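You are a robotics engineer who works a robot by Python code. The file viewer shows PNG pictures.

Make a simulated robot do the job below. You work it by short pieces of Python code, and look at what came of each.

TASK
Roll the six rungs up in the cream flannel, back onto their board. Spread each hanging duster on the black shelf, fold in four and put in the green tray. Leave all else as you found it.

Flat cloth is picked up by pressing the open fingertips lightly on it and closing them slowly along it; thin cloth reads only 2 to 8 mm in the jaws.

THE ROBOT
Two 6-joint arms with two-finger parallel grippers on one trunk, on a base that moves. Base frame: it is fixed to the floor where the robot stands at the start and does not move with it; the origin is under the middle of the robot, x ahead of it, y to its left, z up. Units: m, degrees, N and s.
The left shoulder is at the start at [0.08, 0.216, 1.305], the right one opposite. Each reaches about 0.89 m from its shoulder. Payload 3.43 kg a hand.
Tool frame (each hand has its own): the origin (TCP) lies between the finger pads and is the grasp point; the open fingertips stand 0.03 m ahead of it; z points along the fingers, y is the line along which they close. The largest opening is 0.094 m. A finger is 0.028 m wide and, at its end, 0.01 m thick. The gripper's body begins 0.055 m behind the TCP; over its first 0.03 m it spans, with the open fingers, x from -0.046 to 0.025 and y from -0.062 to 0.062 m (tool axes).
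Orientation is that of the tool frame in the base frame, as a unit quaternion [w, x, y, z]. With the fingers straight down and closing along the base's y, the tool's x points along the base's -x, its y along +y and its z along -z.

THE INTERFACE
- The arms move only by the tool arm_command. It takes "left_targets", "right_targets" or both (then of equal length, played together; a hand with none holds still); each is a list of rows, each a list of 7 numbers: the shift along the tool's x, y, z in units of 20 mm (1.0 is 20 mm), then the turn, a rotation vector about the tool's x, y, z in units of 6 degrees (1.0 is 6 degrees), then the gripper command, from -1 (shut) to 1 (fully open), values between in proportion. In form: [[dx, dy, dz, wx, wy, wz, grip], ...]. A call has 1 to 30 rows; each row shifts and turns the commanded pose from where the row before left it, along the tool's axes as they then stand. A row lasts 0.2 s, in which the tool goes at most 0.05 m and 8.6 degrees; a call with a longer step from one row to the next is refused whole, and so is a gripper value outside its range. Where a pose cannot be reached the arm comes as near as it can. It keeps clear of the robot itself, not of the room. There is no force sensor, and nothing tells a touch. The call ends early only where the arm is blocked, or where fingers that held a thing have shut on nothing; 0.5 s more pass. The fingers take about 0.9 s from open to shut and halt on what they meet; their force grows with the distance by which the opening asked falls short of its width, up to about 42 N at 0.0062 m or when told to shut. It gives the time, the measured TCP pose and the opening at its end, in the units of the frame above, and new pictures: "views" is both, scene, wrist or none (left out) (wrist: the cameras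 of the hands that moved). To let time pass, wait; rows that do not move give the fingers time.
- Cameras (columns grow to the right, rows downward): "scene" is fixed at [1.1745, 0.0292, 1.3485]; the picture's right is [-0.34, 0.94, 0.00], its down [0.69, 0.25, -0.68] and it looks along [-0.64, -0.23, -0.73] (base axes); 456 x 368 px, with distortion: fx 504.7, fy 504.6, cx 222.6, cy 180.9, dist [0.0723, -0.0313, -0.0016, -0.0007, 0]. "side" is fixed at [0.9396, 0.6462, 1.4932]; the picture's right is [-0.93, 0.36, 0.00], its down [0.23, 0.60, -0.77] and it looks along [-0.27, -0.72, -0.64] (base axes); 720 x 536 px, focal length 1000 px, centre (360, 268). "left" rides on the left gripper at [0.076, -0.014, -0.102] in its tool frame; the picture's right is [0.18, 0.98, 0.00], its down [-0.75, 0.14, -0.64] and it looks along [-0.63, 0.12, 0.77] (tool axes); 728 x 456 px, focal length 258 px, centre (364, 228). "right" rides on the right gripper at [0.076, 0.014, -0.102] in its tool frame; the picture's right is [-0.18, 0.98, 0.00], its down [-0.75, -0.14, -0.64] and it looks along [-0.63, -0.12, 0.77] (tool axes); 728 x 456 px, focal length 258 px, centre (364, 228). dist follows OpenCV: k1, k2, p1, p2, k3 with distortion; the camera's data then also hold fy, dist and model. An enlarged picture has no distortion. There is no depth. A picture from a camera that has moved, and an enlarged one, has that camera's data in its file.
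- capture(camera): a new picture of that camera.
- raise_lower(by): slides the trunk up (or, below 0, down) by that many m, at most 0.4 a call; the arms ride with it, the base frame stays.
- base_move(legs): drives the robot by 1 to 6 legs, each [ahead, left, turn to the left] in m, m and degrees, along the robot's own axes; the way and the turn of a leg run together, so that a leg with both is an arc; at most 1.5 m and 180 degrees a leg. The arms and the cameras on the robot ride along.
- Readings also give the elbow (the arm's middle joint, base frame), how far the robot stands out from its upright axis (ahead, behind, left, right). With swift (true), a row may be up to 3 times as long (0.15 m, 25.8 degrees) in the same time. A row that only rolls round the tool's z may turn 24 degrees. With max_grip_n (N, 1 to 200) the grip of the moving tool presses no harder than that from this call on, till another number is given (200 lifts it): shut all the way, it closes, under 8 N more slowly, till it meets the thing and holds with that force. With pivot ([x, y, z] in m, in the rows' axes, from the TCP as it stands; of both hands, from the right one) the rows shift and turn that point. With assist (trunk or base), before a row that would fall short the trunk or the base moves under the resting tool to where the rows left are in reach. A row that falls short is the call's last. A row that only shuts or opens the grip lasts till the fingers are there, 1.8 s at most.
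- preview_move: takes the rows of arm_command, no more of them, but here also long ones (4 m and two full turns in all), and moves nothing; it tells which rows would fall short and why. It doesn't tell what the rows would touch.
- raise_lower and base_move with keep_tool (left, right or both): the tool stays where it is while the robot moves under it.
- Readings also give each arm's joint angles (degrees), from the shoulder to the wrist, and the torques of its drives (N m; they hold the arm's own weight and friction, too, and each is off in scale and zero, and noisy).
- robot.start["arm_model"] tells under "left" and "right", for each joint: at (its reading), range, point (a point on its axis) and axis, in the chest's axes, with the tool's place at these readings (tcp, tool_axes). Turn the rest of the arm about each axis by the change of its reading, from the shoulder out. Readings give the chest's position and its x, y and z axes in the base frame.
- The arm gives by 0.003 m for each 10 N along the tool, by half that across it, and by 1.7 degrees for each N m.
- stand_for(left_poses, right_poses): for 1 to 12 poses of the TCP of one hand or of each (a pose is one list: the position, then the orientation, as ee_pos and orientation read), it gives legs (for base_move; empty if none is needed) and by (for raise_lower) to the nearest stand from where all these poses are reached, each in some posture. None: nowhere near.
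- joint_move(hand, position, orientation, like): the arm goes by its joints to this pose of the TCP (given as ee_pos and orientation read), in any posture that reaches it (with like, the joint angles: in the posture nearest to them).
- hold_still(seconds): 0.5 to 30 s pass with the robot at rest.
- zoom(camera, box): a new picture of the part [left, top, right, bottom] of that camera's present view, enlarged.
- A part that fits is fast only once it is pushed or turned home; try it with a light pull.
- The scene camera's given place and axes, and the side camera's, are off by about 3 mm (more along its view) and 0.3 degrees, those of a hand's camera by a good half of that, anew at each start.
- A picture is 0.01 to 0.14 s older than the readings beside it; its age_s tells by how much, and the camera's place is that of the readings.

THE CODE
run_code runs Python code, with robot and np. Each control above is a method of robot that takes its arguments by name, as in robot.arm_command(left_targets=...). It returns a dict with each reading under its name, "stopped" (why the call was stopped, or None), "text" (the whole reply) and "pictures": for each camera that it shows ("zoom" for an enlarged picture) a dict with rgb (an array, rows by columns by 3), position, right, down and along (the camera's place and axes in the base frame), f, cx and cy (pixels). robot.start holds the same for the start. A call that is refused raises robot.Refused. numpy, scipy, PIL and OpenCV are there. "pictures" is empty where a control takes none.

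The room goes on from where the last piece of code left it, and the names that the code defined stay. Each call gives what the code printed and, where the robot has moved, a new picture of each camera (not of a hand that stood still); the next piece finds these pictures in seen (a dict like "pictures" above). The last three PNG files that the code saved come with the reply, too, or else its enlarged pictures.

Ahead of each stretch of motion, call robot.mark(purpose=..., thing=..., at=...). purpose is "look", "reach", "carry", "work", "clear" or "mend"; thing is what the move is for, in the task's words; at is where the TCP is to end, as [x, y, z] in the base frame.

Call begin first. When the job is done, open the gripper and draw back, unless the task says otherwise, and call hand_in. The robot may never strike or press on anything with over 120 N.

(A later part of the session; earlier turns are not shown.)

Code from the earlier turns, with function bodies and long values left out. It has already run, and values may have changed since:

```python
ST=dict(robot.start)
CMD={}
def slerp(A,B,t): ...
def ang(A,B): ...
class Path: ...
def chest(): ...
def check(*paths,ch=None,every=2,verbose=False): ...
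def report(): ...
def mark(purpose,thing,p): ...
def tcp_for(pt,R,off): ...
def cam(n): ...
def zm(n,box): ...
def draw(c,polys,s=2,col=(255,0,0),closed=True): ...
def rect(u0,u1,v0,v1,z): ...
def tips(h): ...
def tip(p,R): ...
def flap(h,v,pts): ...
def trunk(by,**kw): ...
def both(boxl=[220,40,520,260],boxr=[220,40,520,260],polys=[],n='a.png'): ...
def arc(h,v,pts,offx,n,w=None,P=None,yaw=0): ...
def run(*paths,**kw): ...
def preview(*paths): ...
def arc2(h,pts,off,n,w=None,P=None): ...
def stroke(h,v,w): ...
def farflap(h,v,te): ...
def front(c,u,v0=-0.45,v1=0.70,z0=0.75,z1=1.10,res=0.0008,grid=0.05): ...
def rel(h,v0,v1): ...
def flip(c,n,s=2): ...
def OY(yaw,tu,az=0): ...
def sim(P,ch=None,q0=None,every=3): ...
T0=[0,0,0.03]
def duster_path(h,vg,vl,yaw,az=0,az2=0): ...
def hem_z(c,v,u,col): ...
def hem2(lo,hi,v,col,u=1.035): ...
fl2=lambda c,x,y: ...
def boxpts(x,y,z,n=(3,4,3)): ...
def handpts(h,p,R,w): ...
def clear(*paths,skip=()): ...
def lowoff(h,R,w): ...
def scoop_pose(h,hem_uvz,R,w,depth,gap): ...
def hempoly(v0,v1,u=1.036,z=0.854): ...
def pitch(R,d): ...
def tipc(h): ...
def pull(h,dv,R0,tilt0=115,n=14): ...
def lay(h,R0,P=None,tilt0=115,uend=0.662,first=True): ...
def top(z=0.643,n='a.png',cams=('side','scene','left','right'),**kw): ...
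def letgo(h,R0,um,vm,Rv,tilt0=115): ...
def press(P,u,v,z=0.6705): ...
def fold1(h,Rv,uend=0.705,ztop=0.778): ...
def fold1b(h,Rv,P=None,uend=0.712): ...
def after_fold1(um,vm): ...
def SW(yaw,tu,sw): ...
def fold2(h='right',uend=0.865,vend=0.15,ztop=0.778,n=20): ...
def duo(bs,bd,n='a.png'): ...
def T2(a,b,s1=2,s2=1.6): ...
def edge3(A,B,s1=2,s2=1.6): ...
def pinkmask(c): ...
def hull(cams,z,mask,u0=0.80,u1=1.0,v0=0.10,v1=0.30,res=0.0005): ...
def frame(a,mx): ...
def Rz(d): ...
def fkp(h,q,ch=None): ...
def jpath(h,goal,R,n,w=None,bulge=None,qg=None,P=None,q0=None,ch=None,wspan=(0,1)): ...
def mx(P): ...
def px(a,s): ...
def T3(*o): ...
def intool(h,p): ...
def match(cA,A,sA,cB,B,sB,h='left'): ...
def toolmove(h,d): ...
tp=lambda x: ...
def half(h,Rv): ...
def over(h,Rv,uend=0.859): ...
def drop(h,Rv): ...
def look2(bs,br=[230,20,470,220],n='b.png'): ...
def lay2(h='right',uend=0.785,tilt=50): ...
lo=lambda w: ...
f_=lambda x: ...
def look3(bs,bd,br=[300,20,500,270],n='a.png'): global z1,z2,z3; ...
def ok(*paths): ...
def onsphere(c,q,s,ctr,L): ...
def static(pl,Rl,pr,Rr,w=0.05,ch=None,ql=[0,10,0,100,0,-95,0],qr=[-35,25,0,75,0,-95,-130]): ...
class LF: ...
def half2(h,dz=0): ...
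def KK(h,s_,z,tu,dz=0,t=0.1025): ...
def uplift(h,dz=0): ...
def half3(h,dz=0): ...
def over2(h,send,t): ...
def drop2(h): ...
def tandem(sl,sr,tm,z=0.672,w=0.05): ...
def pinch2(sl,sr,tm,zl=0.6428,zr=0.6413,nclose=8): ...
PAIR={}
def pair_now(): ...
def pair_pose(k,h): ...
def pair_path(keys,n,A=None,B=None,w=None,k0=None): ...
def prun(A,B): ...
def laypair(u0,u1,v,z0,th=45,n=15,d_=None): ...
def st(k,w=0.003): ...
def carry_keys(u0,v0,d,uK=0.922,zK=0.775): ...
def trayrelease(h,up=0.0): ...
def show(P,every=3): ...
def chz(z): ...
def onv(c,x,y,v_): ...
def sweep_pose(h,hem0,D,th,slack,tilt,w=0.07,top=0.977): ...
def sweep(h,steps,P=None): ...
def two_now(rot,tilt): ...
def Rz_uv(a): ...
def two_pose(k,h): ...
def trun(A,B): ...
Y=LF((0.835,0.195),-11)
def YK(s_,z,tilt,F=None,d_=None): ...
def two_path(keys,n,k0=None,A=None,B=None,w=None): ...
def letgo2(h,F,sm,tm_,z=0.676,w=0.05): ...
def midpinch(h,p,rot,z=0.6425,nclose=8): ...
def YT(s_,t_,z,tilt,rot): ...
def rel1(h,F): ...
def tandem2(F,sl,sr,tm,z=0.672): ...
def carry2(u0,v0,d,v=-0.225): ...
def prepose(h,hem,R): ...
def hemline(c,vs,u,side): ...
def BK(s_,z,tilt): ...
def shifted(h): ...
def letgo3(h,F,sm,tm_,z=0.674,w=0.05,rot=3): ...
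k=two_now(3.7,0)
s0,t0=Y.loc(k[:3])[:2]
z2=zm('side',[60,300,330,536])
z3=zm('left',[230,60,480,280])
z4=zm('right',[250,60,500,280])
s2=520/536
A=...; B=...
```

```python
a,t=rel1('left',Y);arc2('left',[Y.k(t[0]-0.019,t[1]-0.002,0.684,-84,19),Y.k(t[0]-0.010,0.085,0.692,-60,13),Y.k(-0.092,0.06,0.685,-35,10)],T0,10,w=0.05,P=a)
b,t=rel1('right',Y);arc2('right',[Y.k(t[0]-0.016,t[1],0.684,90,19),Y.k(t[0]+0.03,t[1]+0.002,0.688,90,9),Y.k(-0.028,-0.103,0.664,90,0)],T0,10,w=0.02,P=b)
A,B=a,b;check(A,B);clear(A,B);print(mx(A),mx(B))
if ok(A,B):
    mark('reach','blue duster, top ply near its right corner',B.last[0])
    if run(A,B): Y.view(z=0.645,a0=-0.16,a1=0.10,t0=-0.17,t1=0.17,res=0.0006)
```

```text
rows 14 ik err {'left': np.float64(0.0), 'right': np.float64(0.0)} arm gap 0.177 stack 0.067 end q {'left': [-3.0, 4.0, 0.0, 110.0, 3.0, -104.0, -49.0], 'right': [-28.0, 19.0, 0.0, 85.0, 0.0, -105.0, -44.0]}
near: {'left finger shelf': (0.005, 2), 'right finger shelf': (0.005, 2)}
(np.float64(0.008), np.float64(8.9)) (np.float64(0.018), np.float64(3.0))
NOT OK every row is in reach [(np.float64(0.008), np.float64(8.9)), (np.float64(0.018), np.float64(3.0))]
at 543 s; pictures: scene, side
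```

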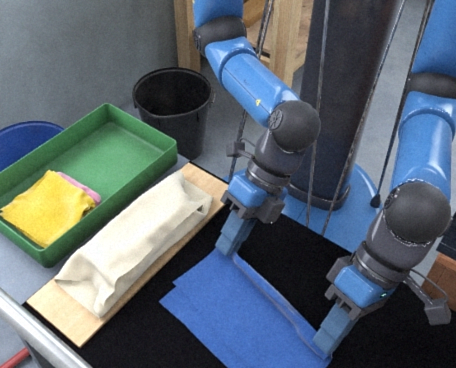

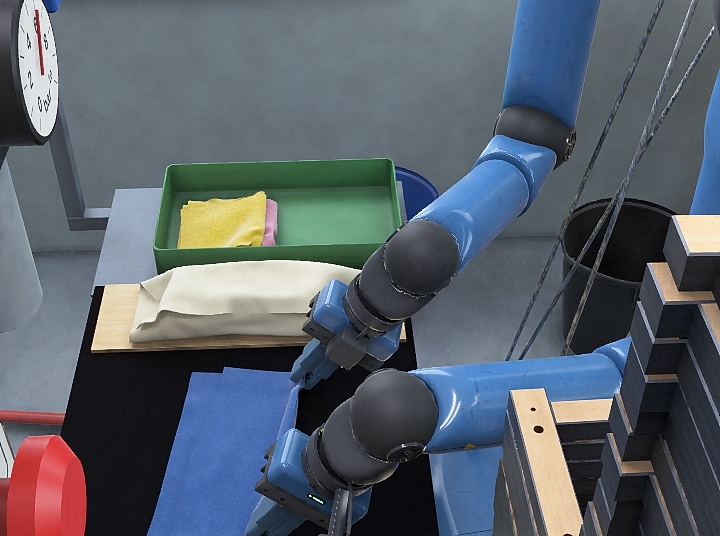

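```python
a,t=rel1('left',Y);arc2('left',[Y.k(t[0]-0.019,t[1]-0.002,0.684,-84,19),Y.k(t[0]-0.010,0.085,0.692,-60,13),Y.k(-0.092,0.06,0.685,-35,10)],T0,11,w=0.05,P=a)
b,t=rel1('right',Y);arc2('right',[Y.k(t[0]-0.016,t[1],0.684,90,19),Y.k(t[0]+0.03,t[1]+0.002,0.688,90,9),Y.k(-0.028,-0.103,0.664,90,0)],T0,11,w=0.05,P=b)
for i,w_ in zip(range(9,16),[0.04,0.03,0.02,0.02,0.02,0.02,0.02]): b.P[i]=(b.P[i][0],b.P[i][1],w_)
A,B=a,b
if ok(A,B):
    mark('reach','blue duster, top ply near its right corner',B.last[0])
    if run(A,B): Y.view(z=0.645,a0=-0.16,a1=0.10,t0=-0.17,t1=0.17,res=0.0006)
```

```text
left [0.752  0.2739 0.7139] err [ 1.   1.4 -0.6] ang 0.4 w 0.05 q [  -3.    4.    0.  109.    3. -104.  -50.] tq [-0.63, 9.19, 0.16, 7.57, -0.06, 0.01, -0.09]
right [0.7896 0.0978 0.6941] err [ 1.8 -1.4  0.1] ang 0.4 w 0.0202 q [ -28.   20.    0.   85.    0. -105.  -44.] tq [-0.52, 10.61, -1.27, 8.76, 0.15, 0.09, 0.03]
t 546.3 chest [0.2965 0.0306 1.1822] stopped None
at 546 s; pictures: scene, right, left, side, a.png
```

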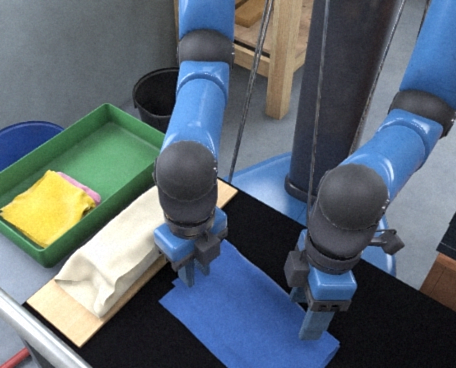

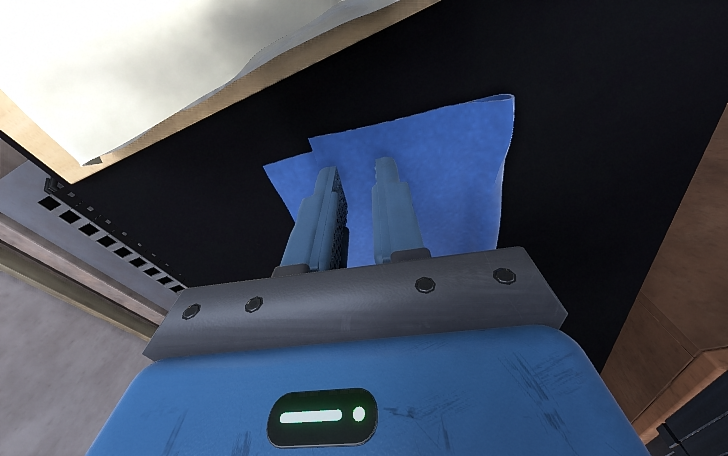

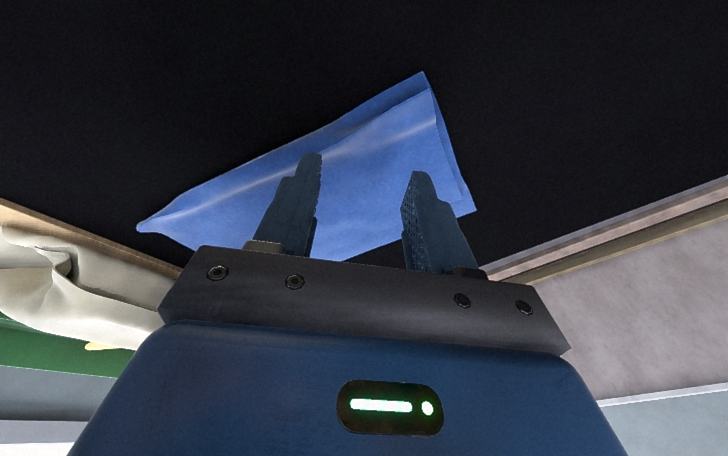

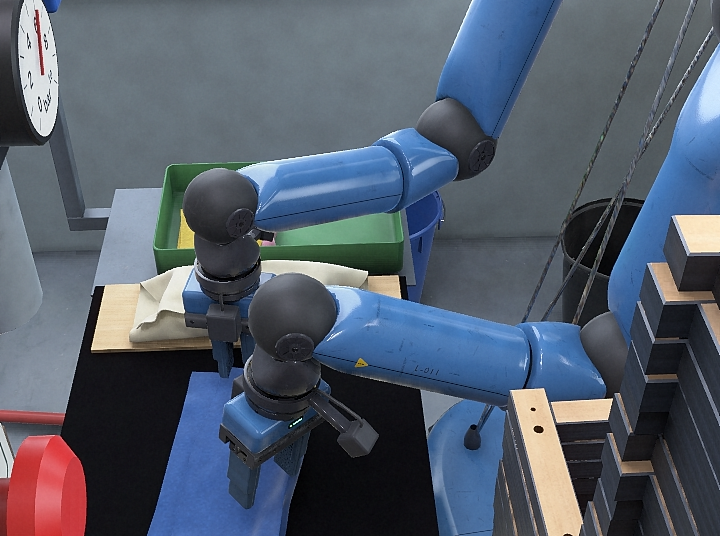

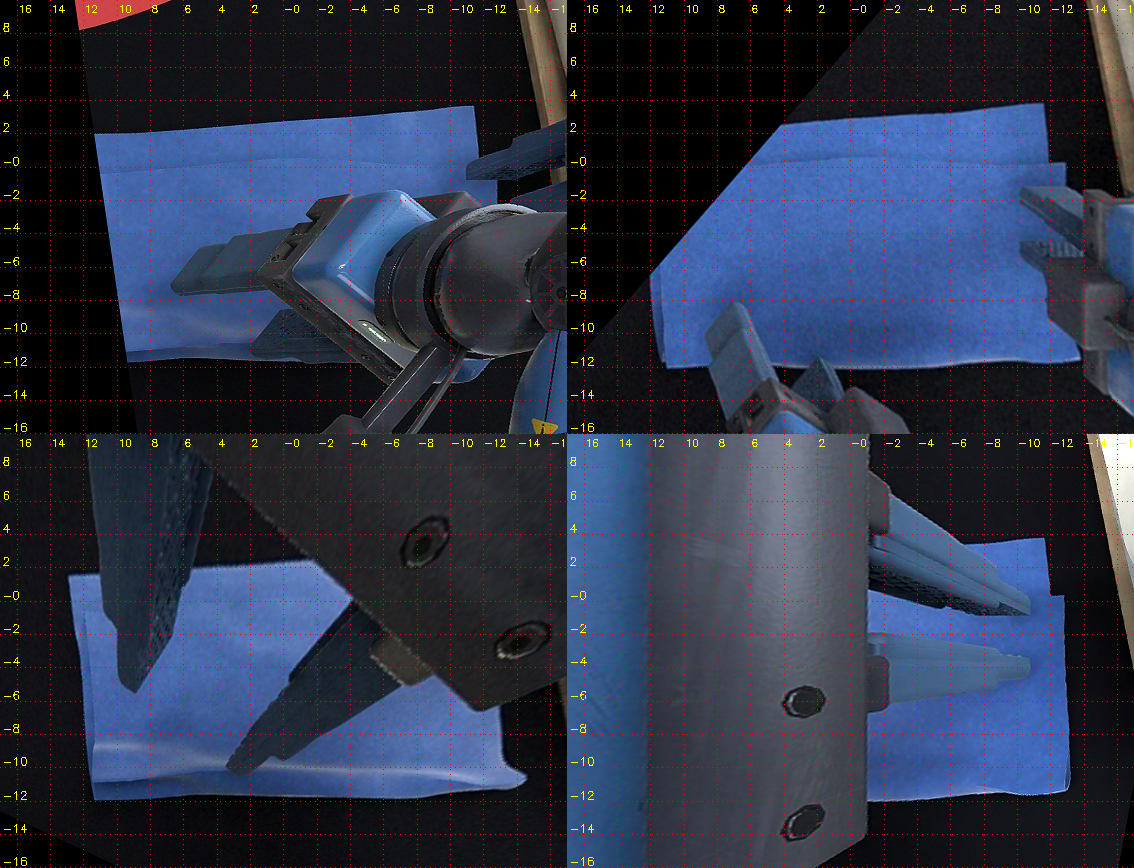

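```python
R=CMD['right'][1];R2=OY(90,0,Y.rot+3)
B=Path('right').to(tcp_for(Y.p(-0.028,-0.103,0.652),R,T0),n=2).to(tcp_for(Y.p(-0.028,-0.103,0.6438),R,T0),n=2).to(tcp_for(Y.p(-0.013,-0.094,0.6438),R2,T0),R2,n=5)
if ok(B):
    mark('work','blue duster, top ply slid out to match the corners',B.last[0])
    if run(B): Y.view(z=0.645,a0=-0.16,a1=0.10,t0=-0.17,t1=0.17,res=0.0006)
```

```text
left [0.7518 0.2737 0.7139] err [ 0.8  1.3 -0.6] ang 0.4 w 0.05 q [  -3.    4.    0.  109.    3. -104.  -50.] tq [-0.28, 9.82, 0.24, 7.48, 0.04, 0.08, -0.13]
right [0.806  0.1035 0.6734] err [ 1.7 -1.7 -0.4] ang 0.3 w 0.0202 q [ -27.   22.    0.   78.    0. -100.  -47.] tq [-0.48, 10.69, -1.3, 9.46, 0.16, 0.14, 0.11]
t 548.4 chest [0.2963 0.0306 1.1822] stopped None
at 548 s; pictures: scene, right, side, a.png
```

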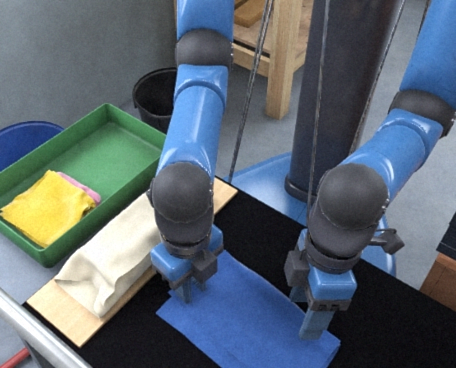

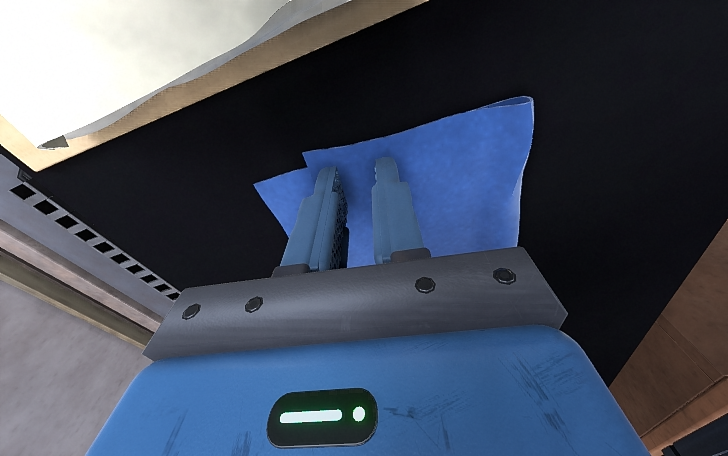

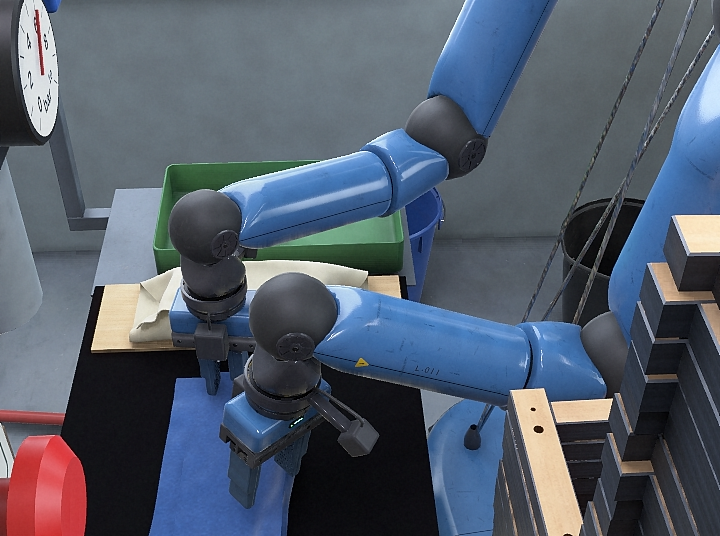

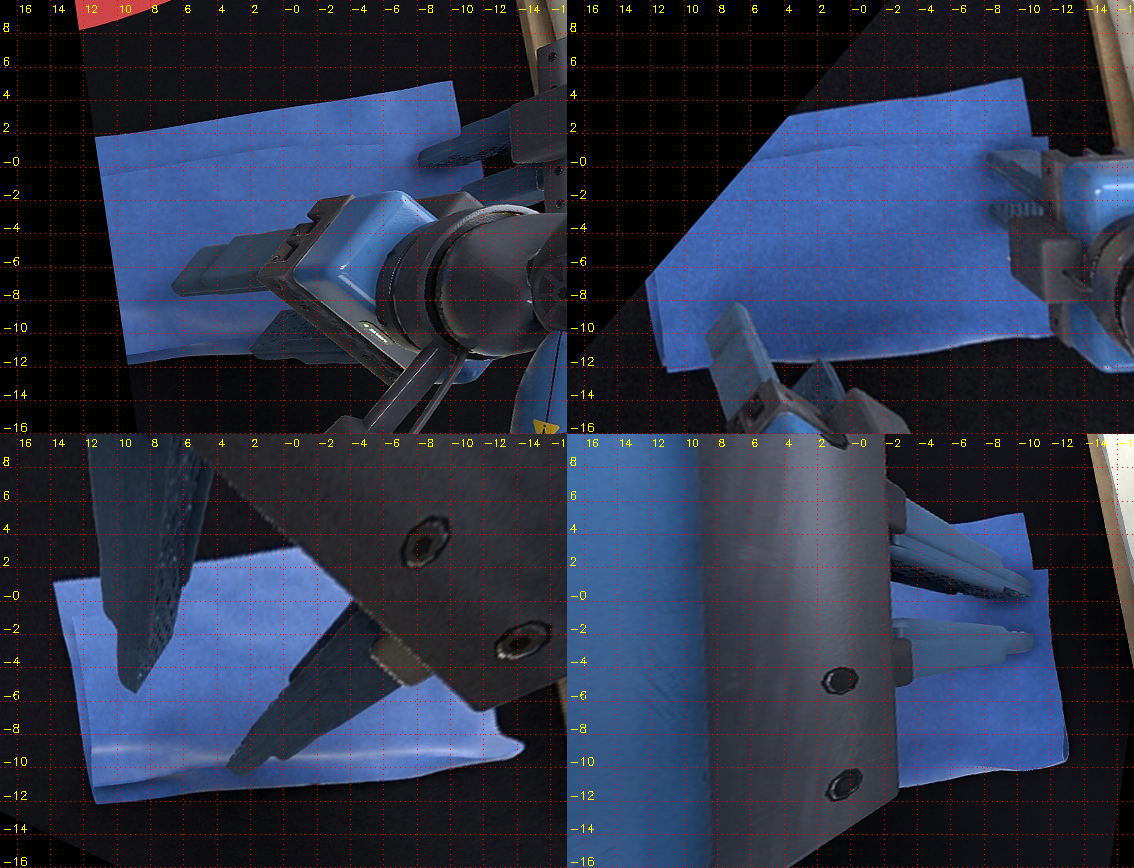

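```python
Y.view(z=0.643,a0=-0.06,a1=0.07,t0=-0.16,t1=-0.05,res=0.00025,cams=('right','scene'),grid=0.01)
```

```text
at 548 s; pictures: a.png
```

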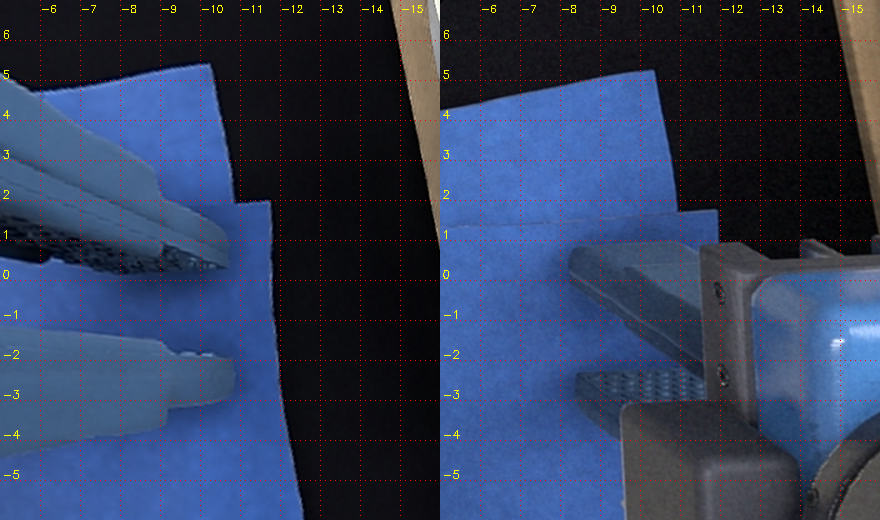

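```python
R=OY(90,0,Y.rot+6)
B=arc2('right',[(*Y.p(-0.011,-0.098,0.654),R),(*Y.p(0.002,-0.120,0.655),R),(*Y.p(0.005,-0.1245,0.647),R)],T0,6,w=0.0)
B.to(tcp_for(Y.p(0.005,-0.1245,0.6416),R,T0),n=2).to(tcp_for(Y.p(0.020,-0.1205,0.6416),R,T0),n=5)
clear(B)
if ok(B):
    mark('mend','blue duster, top ply slid out to match the corners',B.last[0])
    if run(B): Y.view(z=0.644,a0=-0.16,a1=0.10,t0=-0.17,t1=0.17,res=0.0006)
```

```text
near: {'right finger shelf': (0.001, 13), 'right finger roll': (0.029, 6), 'right body roll': (0.027, 12)}
left [0.7516 0.2737 0.714 ] err [ 0.6  1.2 -0.5] ang 0.4 w 0.05 q [  -3.    4.    0.  109.    3. -104.  -50.] tq [0.09, 9.76, 0.1, 7.5, 0.01, 0.09, -0.08]
right [0.8329 0.0715 0.6723] err [ 1.3 -1.4  0.7] ang 0.3 w 0.0 q [-22.  23.   0.  76.   0. -99. -55.] tq [0.45, 10.65, -1.38, 7.64, 0.1, 0.2, 0.09]
t 551.4 chest [0.296  0.0306 1.1822] stopped None
at 551 s; pictures: scene, right, side, a.png
```

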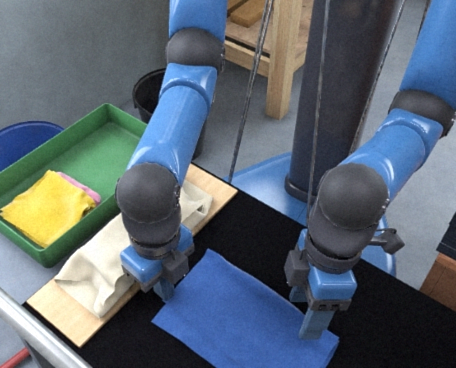

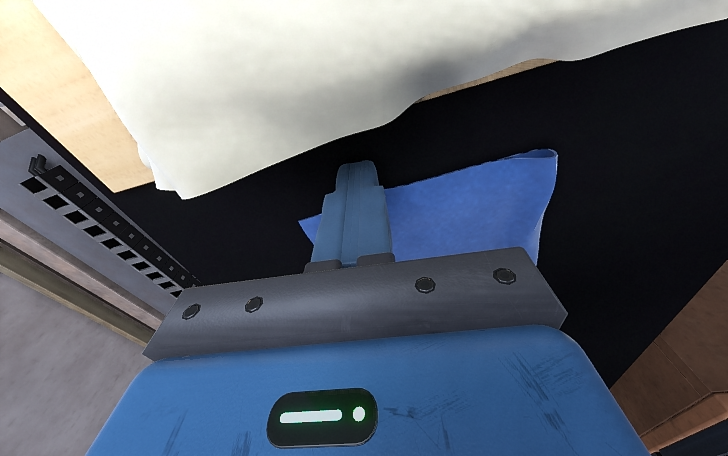

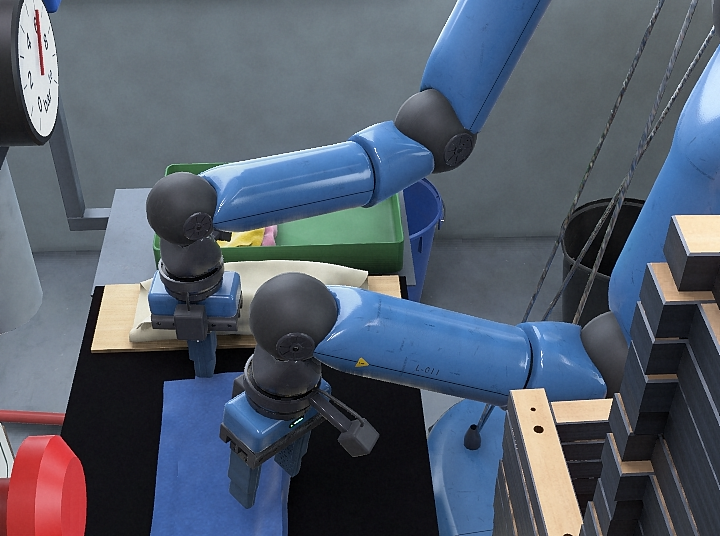

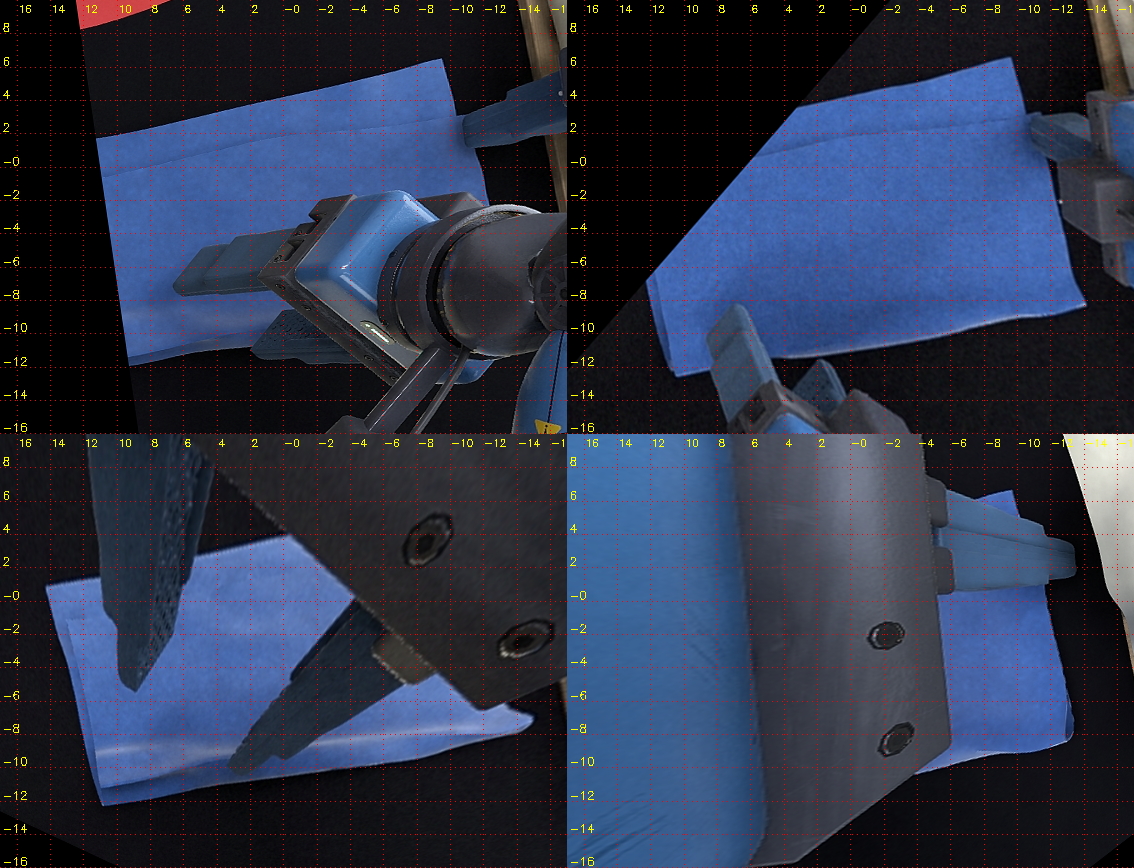

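```python
c0=Y.p(-0.04,-0.003,0)
for rot,tl,tr in [(-1,8,3),(-1,14,3),(-1,18,0),(-3,14,0),(-3,18,0),(-5,14,3)]:
    F=LF(c0[:2],rot);print(rot,tl,tr,end=' ');static(F.p(-0.048,0,0.642),OY(0,tl,rot),F.p(0.070,0,0.642),OY(180,tr,rot))
Z=LF(c0[:2],-0.5);print(c0);Z.view(z=0.644,a0=-0.10,a1=0.12,t0=-0.16,t1=0.16,res=0.0005,cams=('side','scene','left'))
```

```text
-1 8 3 L [-15.   3.   0. 103.  -1. -98.   7.] 0.0 R [ -32.   42.    0.   43.   -2.  -83. -139.] 0.0 armgap 0.093 hands 0.035 wristL [0.71 0.2  0.87] wristR [0.85 0.2  0.88]
-1 14 3 L [-16.  -1.   0. 107.  -2. -92.   8.] 0.0 R [ -32.   42.    0.   43.   -2.  -83. -139.] 0.0 armgap 0.11 hands 0.046 wristL [0.69 0.2  0.87] wristR [0.85 0.2  0.88]
-1 18 0 L [-16.  -4.   0. 109.  -3. -87.   8.] 0.0 R [ -32.   45.    0.   37.    0.  -83. -140.] 0.0 armgap 0.127 hands 0.057 wristL [0.67 0.2  0.87] wristR [0.87 0.2  0.88]
-3 14 0 L [-15.  -1.   0. 107.  -1. -92.   5.] 0.0 R [ -31.   45.    0.   39.    0.  -83. -138.] 0.0 armgap 0.122 hands 0.05 wristL [0.69 0.21 0.87] wristR [0.87 0.2  0.88]
-3 18 0 L [-16.  -4.   0. 109.  -2. -87.   5.] 0.0 R [ -31.   45.    0.   39.    0.  -83. -138.] 0.0 armgap 0.127 hands 0.057 wristL [0.67 0.21 0.87] wristR [0.87 0.2  0.88]
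-5 14 3 L [-15.  -1.   0. 107.  -1. -92.   3.] 0.0 R [ -32.   41.    0.   45.   -2.  -84. -136.] 0.0 armgap 0.117 hands 0.046 wristL [0.69 0.21 0.87] wristR [0.85 0.19 0.88]
[0.7952 0.1997 0.    ]
at 551 s; pictures: a.png
```

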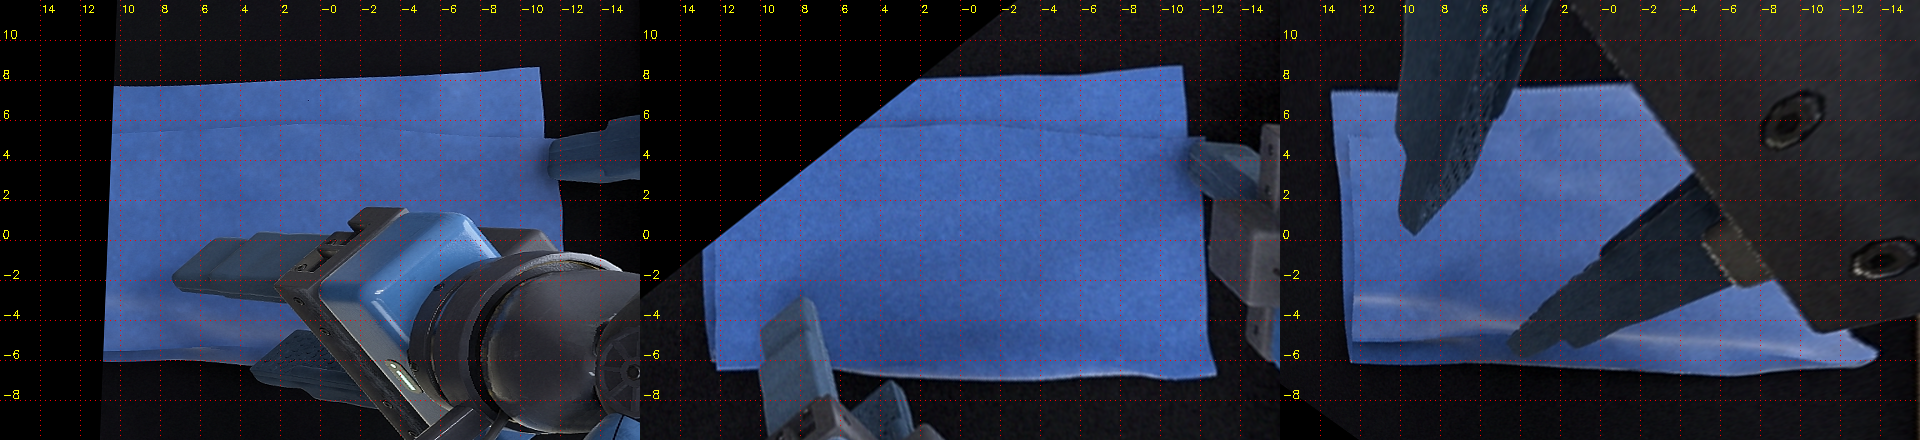

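```python
Z=LF(Z.p(0,0.002,0)[:2],2.0)
tl_,tr_=Z.loc(tipc('left')),Z.loc(tipc('right'));print(tl_,tr_)
A=arc2('left',[Z.k(-0.052,0.5*tl_[1],0.683,-22,13),Z.k(-0.043,0,0.672,0,14)],T0,16,w=0.05)
B=arc2('right',[Z.k(tr_[0]+0.001,tr_[1],0.664,90,0),Z.k(0.062,-0.085,0.684,120,0),Z.k(0.074,-0.03,0.682,160,0),Z.k(0.072,0.001,0.670,180,0)],T0,16,w=0.05)
for i,w_ in zip(range(1,6),[0,0,0.01,0.025,0.04]): B.P[i]=(B.P[i][0],B.P[i][1],w_)
check(A,B);clear(A,B);print(mx(A),mx(B))
if ok(A,B):
    mark('reach','blue duster, middle line for the second fold',A.last[0])
    if run(A,B): Z.view(z=0.644,a0=-0.10,a1=0.11,t0=-0.15,t1=0.15,res=0.0005)
```

```text
[-0.0366  0.0711  0.685 ] [ 0.0319 -0.13    0.6416]
rows 16 ik err {'left': np.float64(0.0), 'right': np.float64(0.0)} arm gap 0.106 stack 0.116 end q {'left': [-16.0, 1.0, 0.0, 110.0, -3.0, -97.0, 11.0], 'right': [-32.0, 45.0, 0.0, 42.0, 0.0, -88.0, -143.0]}
near: {'left finger shelf': (0.028, 16), 'right finger shelf': (0.001, 0), 'right body roll': (0.027, 0)}
(np.float64(0.006), np.float64(3.9)) (np.float64(0.015), np.float64(8.6))
left [0.7454 0.2012 0.6999] err [ 0.4  1.2 -1.2] ang 0.4 w 0.05 q [-16.   1.   0. 110.  -3. -97.  10.] tq [-0.15, 8.49, -0.17, 7.37, -0.13, 0.25, -0.13]
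right [0.8693 0.204  0.6991] err [ 2.2 -1.2 -0.9] ang 0.3 w 0.0496 q [ -32.   46.    0.   42.    0.  -88. -143.] tq [-0.18, 14.93, -1.25, 9.74, 0.14, -0.05, 0.05]
t 554.9 chest [0.2964 0.0307 1.1821] stopped None
at 555 s; pictures: scene, right, left, side, a.png
```

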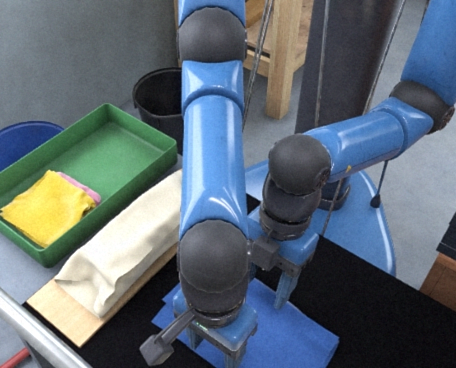

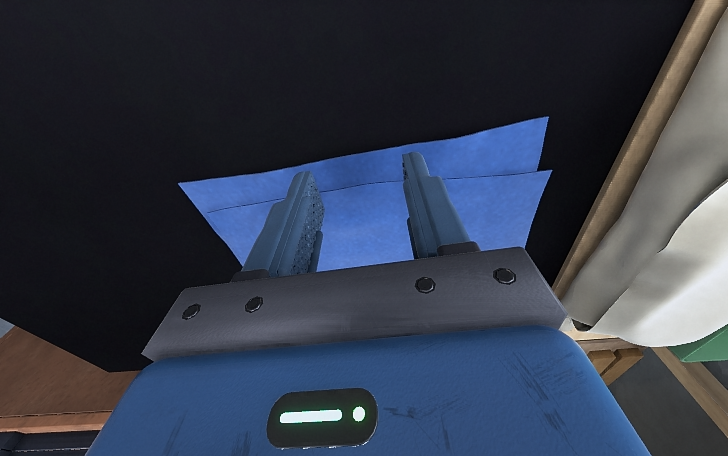

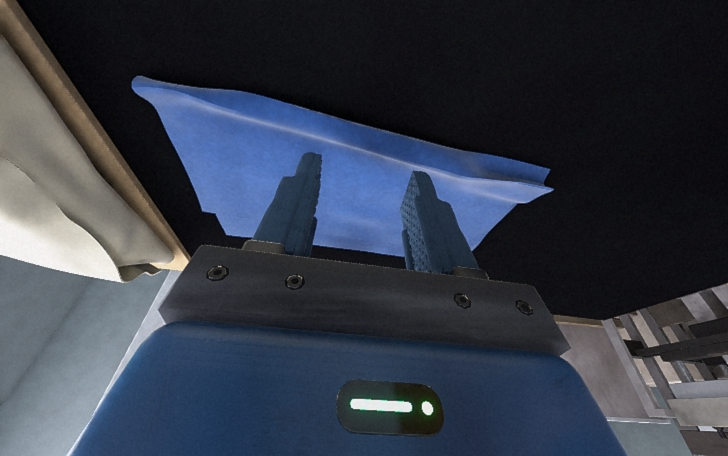

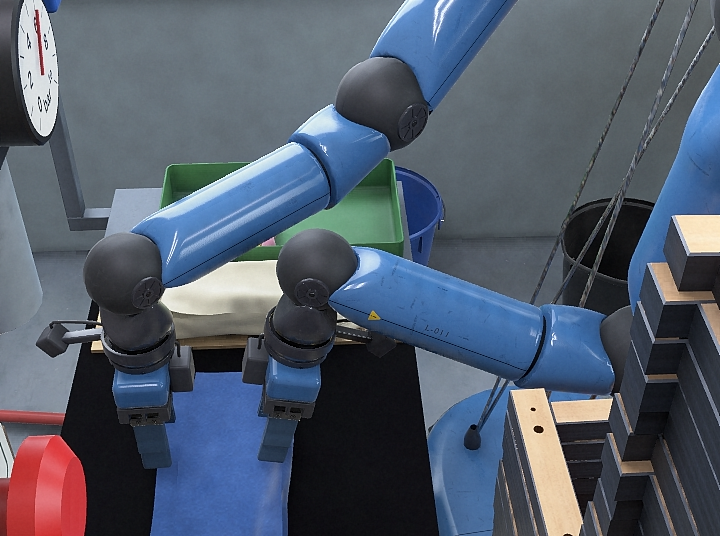

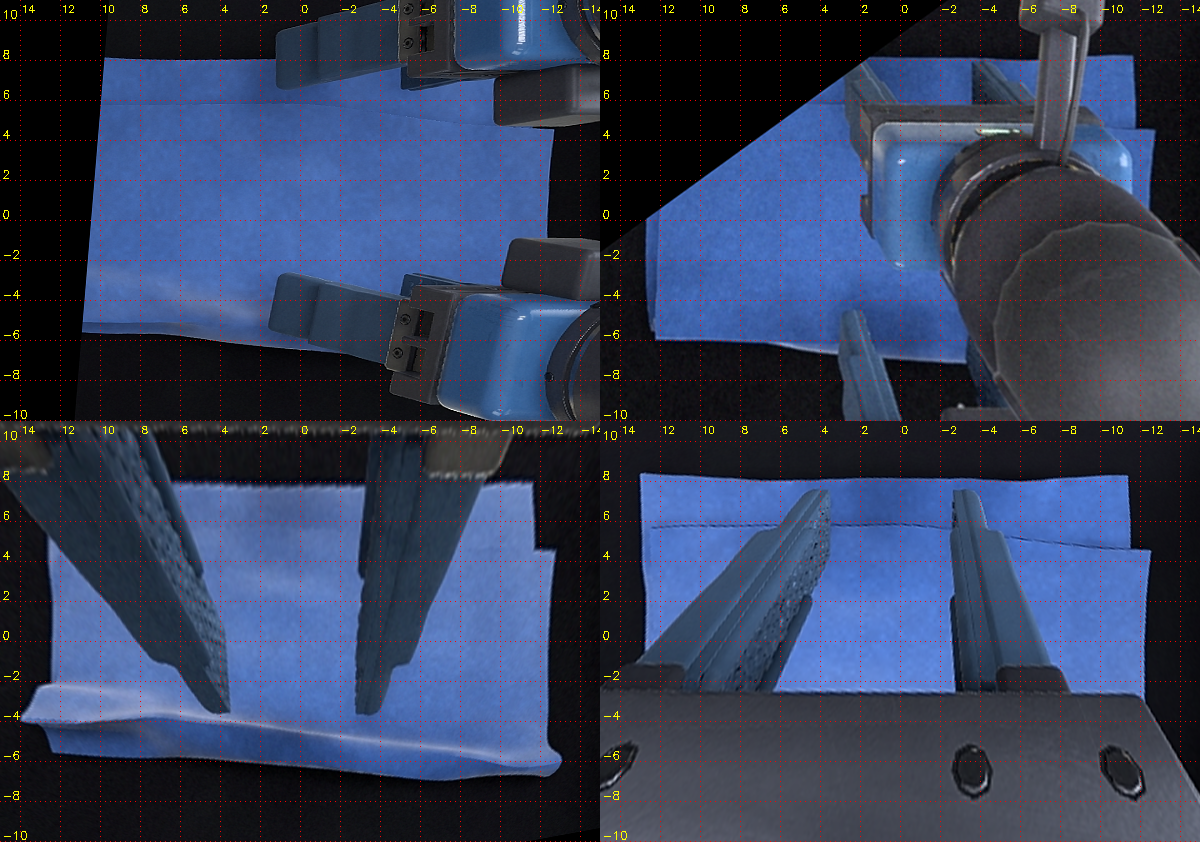

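```python
L=Z
A,B=pinch2(-0.044,0.0705,0.003,zl=0.6445,zr=0.6414)
for P,dt in ((A,-0.001),(B,0.001)):
    for i in range(1,len(P.P)): P.P[i]=(P.P[i][0]+dt*Z.f,P.P[i][1],P.P[i][2])
check(A,B)
if ok(A,B):
    mark('reach','blue duster, middle line for the second fold',A.last[0])
    if run(A,B):
        Z.view(z=0.644,a0=-0.10,a1=0.11,t0=-0.15,t1=0.15,res=0.0005);both([300,110,440,220],[290,110,430,220],n='b.png')
```

```text
rows 14 ik err {'left': np.float64(0.0), 'right': np.float64(0.0)} arm gap 0.106 stack 0.132 end q {'left': [-16.0, -0.0, 0.0, 107.0, -3.0, -92.0, 11.0], 'right': [-32.0, 48.0, 0.0, 33.0, 0.0, -80.0, -143.0]}
left [0.7447 0.2026 0.6747] err [0.8 0.7 1.1] ang 0.4 w 0.0088 q [-16.  -0.   0. 107.  -2. -92.  10.] tq [0.23, 6.46, -0.1, 5.61, 0.06, 0.03, -0.09]
right [0.867  0.2071 0.672 ] err [ 1.5 -1.1  0.6] ang 0.3 w 0.0092 q [ -32.   48.    0.   32.   -0.  -80. -143.] tq [-0.84, 14.59, -1.25, 9.05, 0.2, 0.22, 0.1]
t 559.7 chest [0.2955 0.0303 1.1822] stopped None
at 560 s; pictures: scene, right, left, side, a.png, b.png
```

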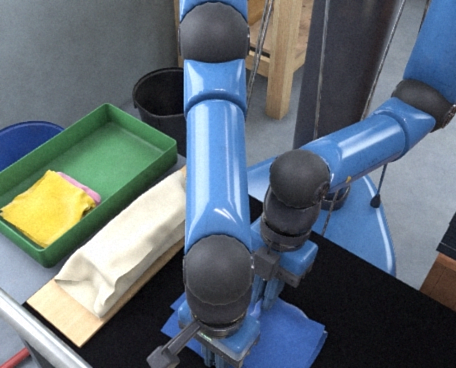

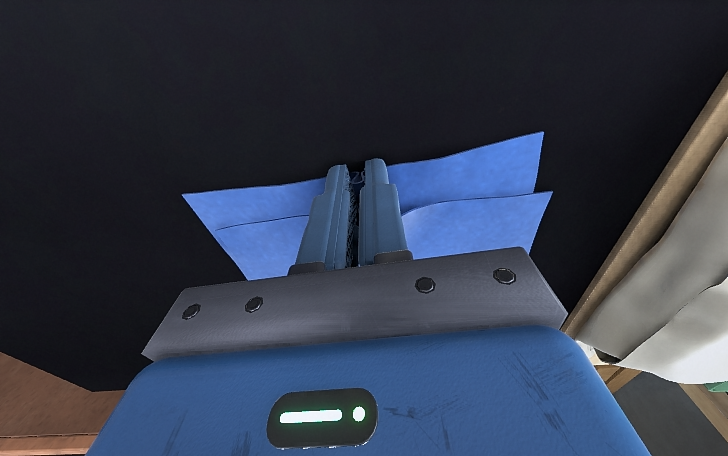

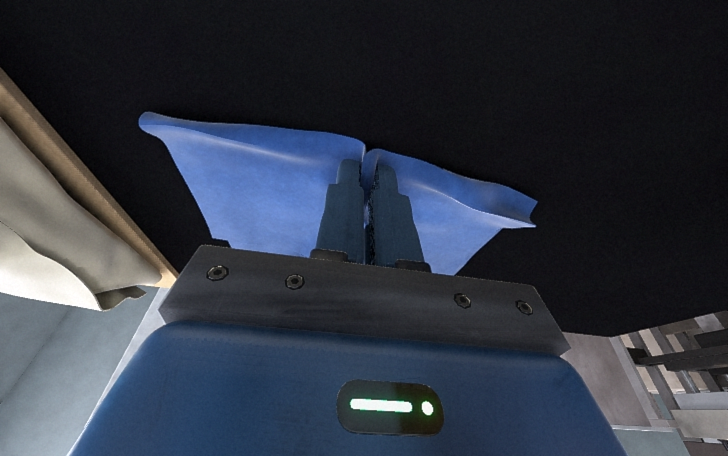

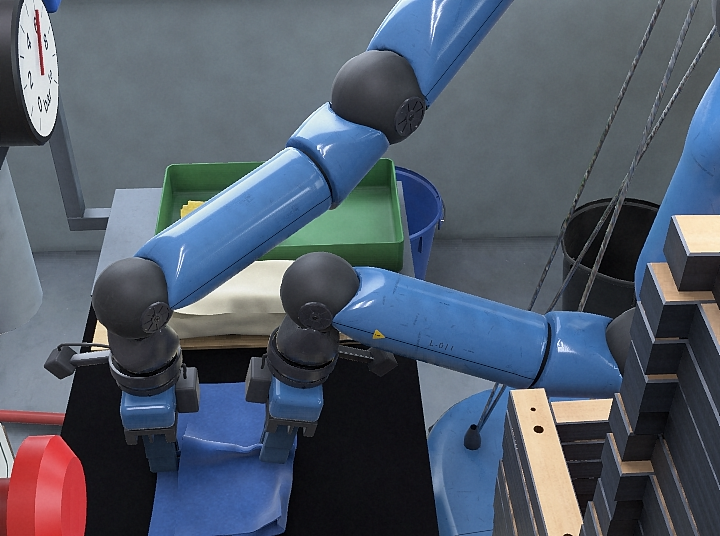

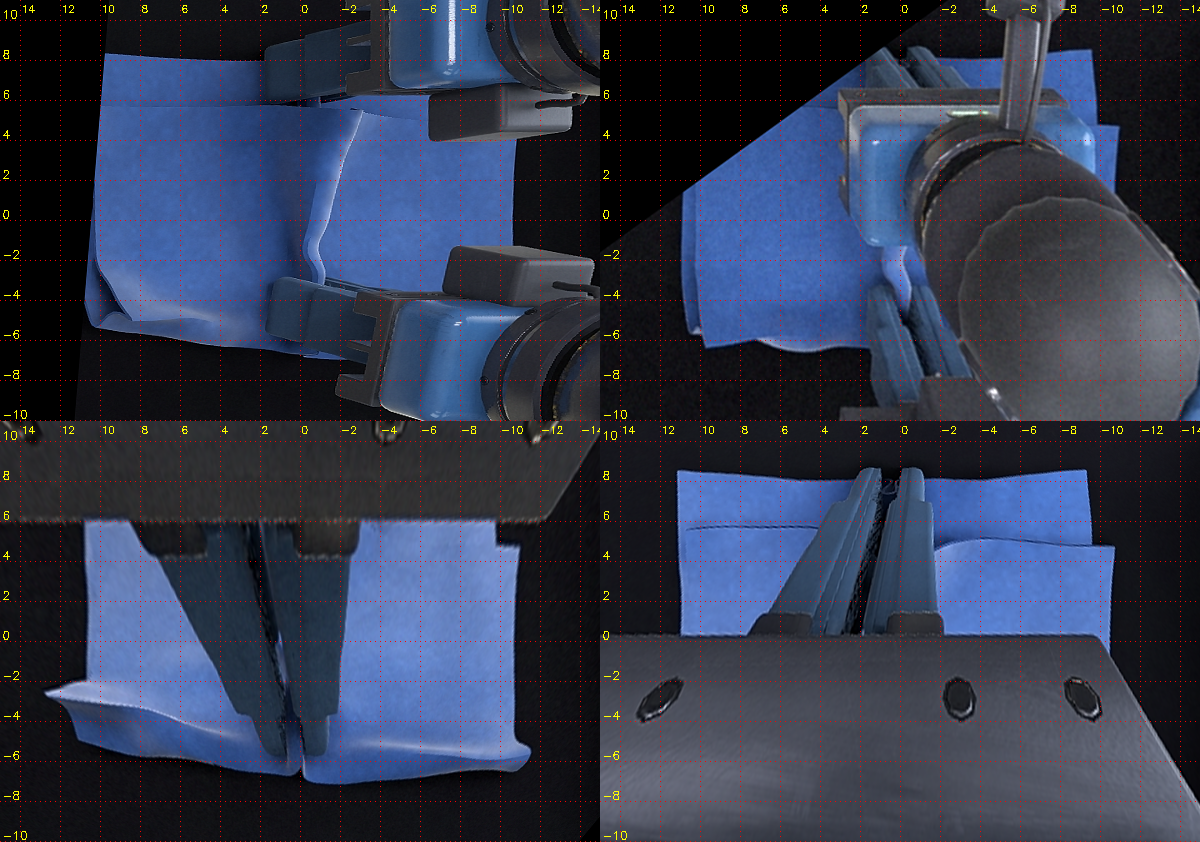

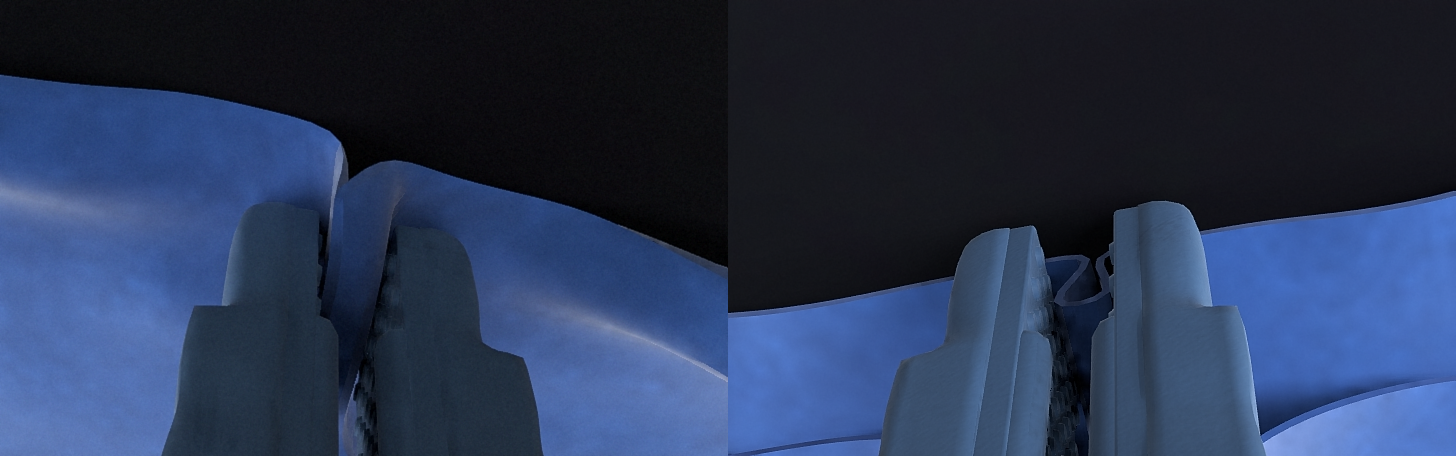

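```python
c_,ph,d=pair_now();print(c_,ph,d);PAIR['k']=np.array([*c_,ph,0,d,14,0]);d-=0.0015
A,B=pair_path([(c_[0]+0.001,c_[1]-0.001,0.69,ph-5,1,d,14,0),(0.845,0.195,0.747,-32,9,d,12,1),(0.885,0.188,0.767,-90,18,d,9,2)],22)
check(A,B);clear(A,B)
if ok(A,B):
    mark('work','blue duster, second fold',A.last[0])
    if prun(A,B):
        ST.update(robot.hold_still(seconds=1.5));duo([100,230,270,368],[80,330,260,520]);both([230,60,480,280],[250,60,500,280],n='b.png')
```

```text
[0.8083 0.2051 0.6429] 3.0006978778588502 0.11451746591677608
rows 22 ik err {'left': np.float64(0.0), 'right': np.float64(0.0)} arm gap 0.109 stack 0.119 end q {'left': [-4.0, 22.0, 0.0, 97.0, 10.0, -102.0, -91.0], 'right': [-29.0, 29.0, 0.0, 88.0, -9.0, -100.0, -57.0]}
near: {'left finger shelf': (0.0, 0), 'right finger shelf': (0.0, 0)}
left [0.8771 0.2491 0.7943] err [ 1.2 -0.1 -0.9] ang 0.2 w 0.0088 q [  -4.   22.    0.   98.   10. -102.  -91.] tq [0.05, 14.9, 0.01, 7.57, 0.11, 0.37, -0.12]
right [0.8777 0.1281 0.7949] err [ 2.  -2.3 -0.6] ang 0.2 w 0.009 q [ -28.   28.    0.   88.   -9. -100.  -57.] tq [-1.16, 12.62, -1.2, 10.08, 0.01, 0.3, 0.04]
t 564.6 chest [0.2965 0.0305 1.1822] stopped None
at 566 s; pictures: scene, right, left, side, a.png, b.png
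```

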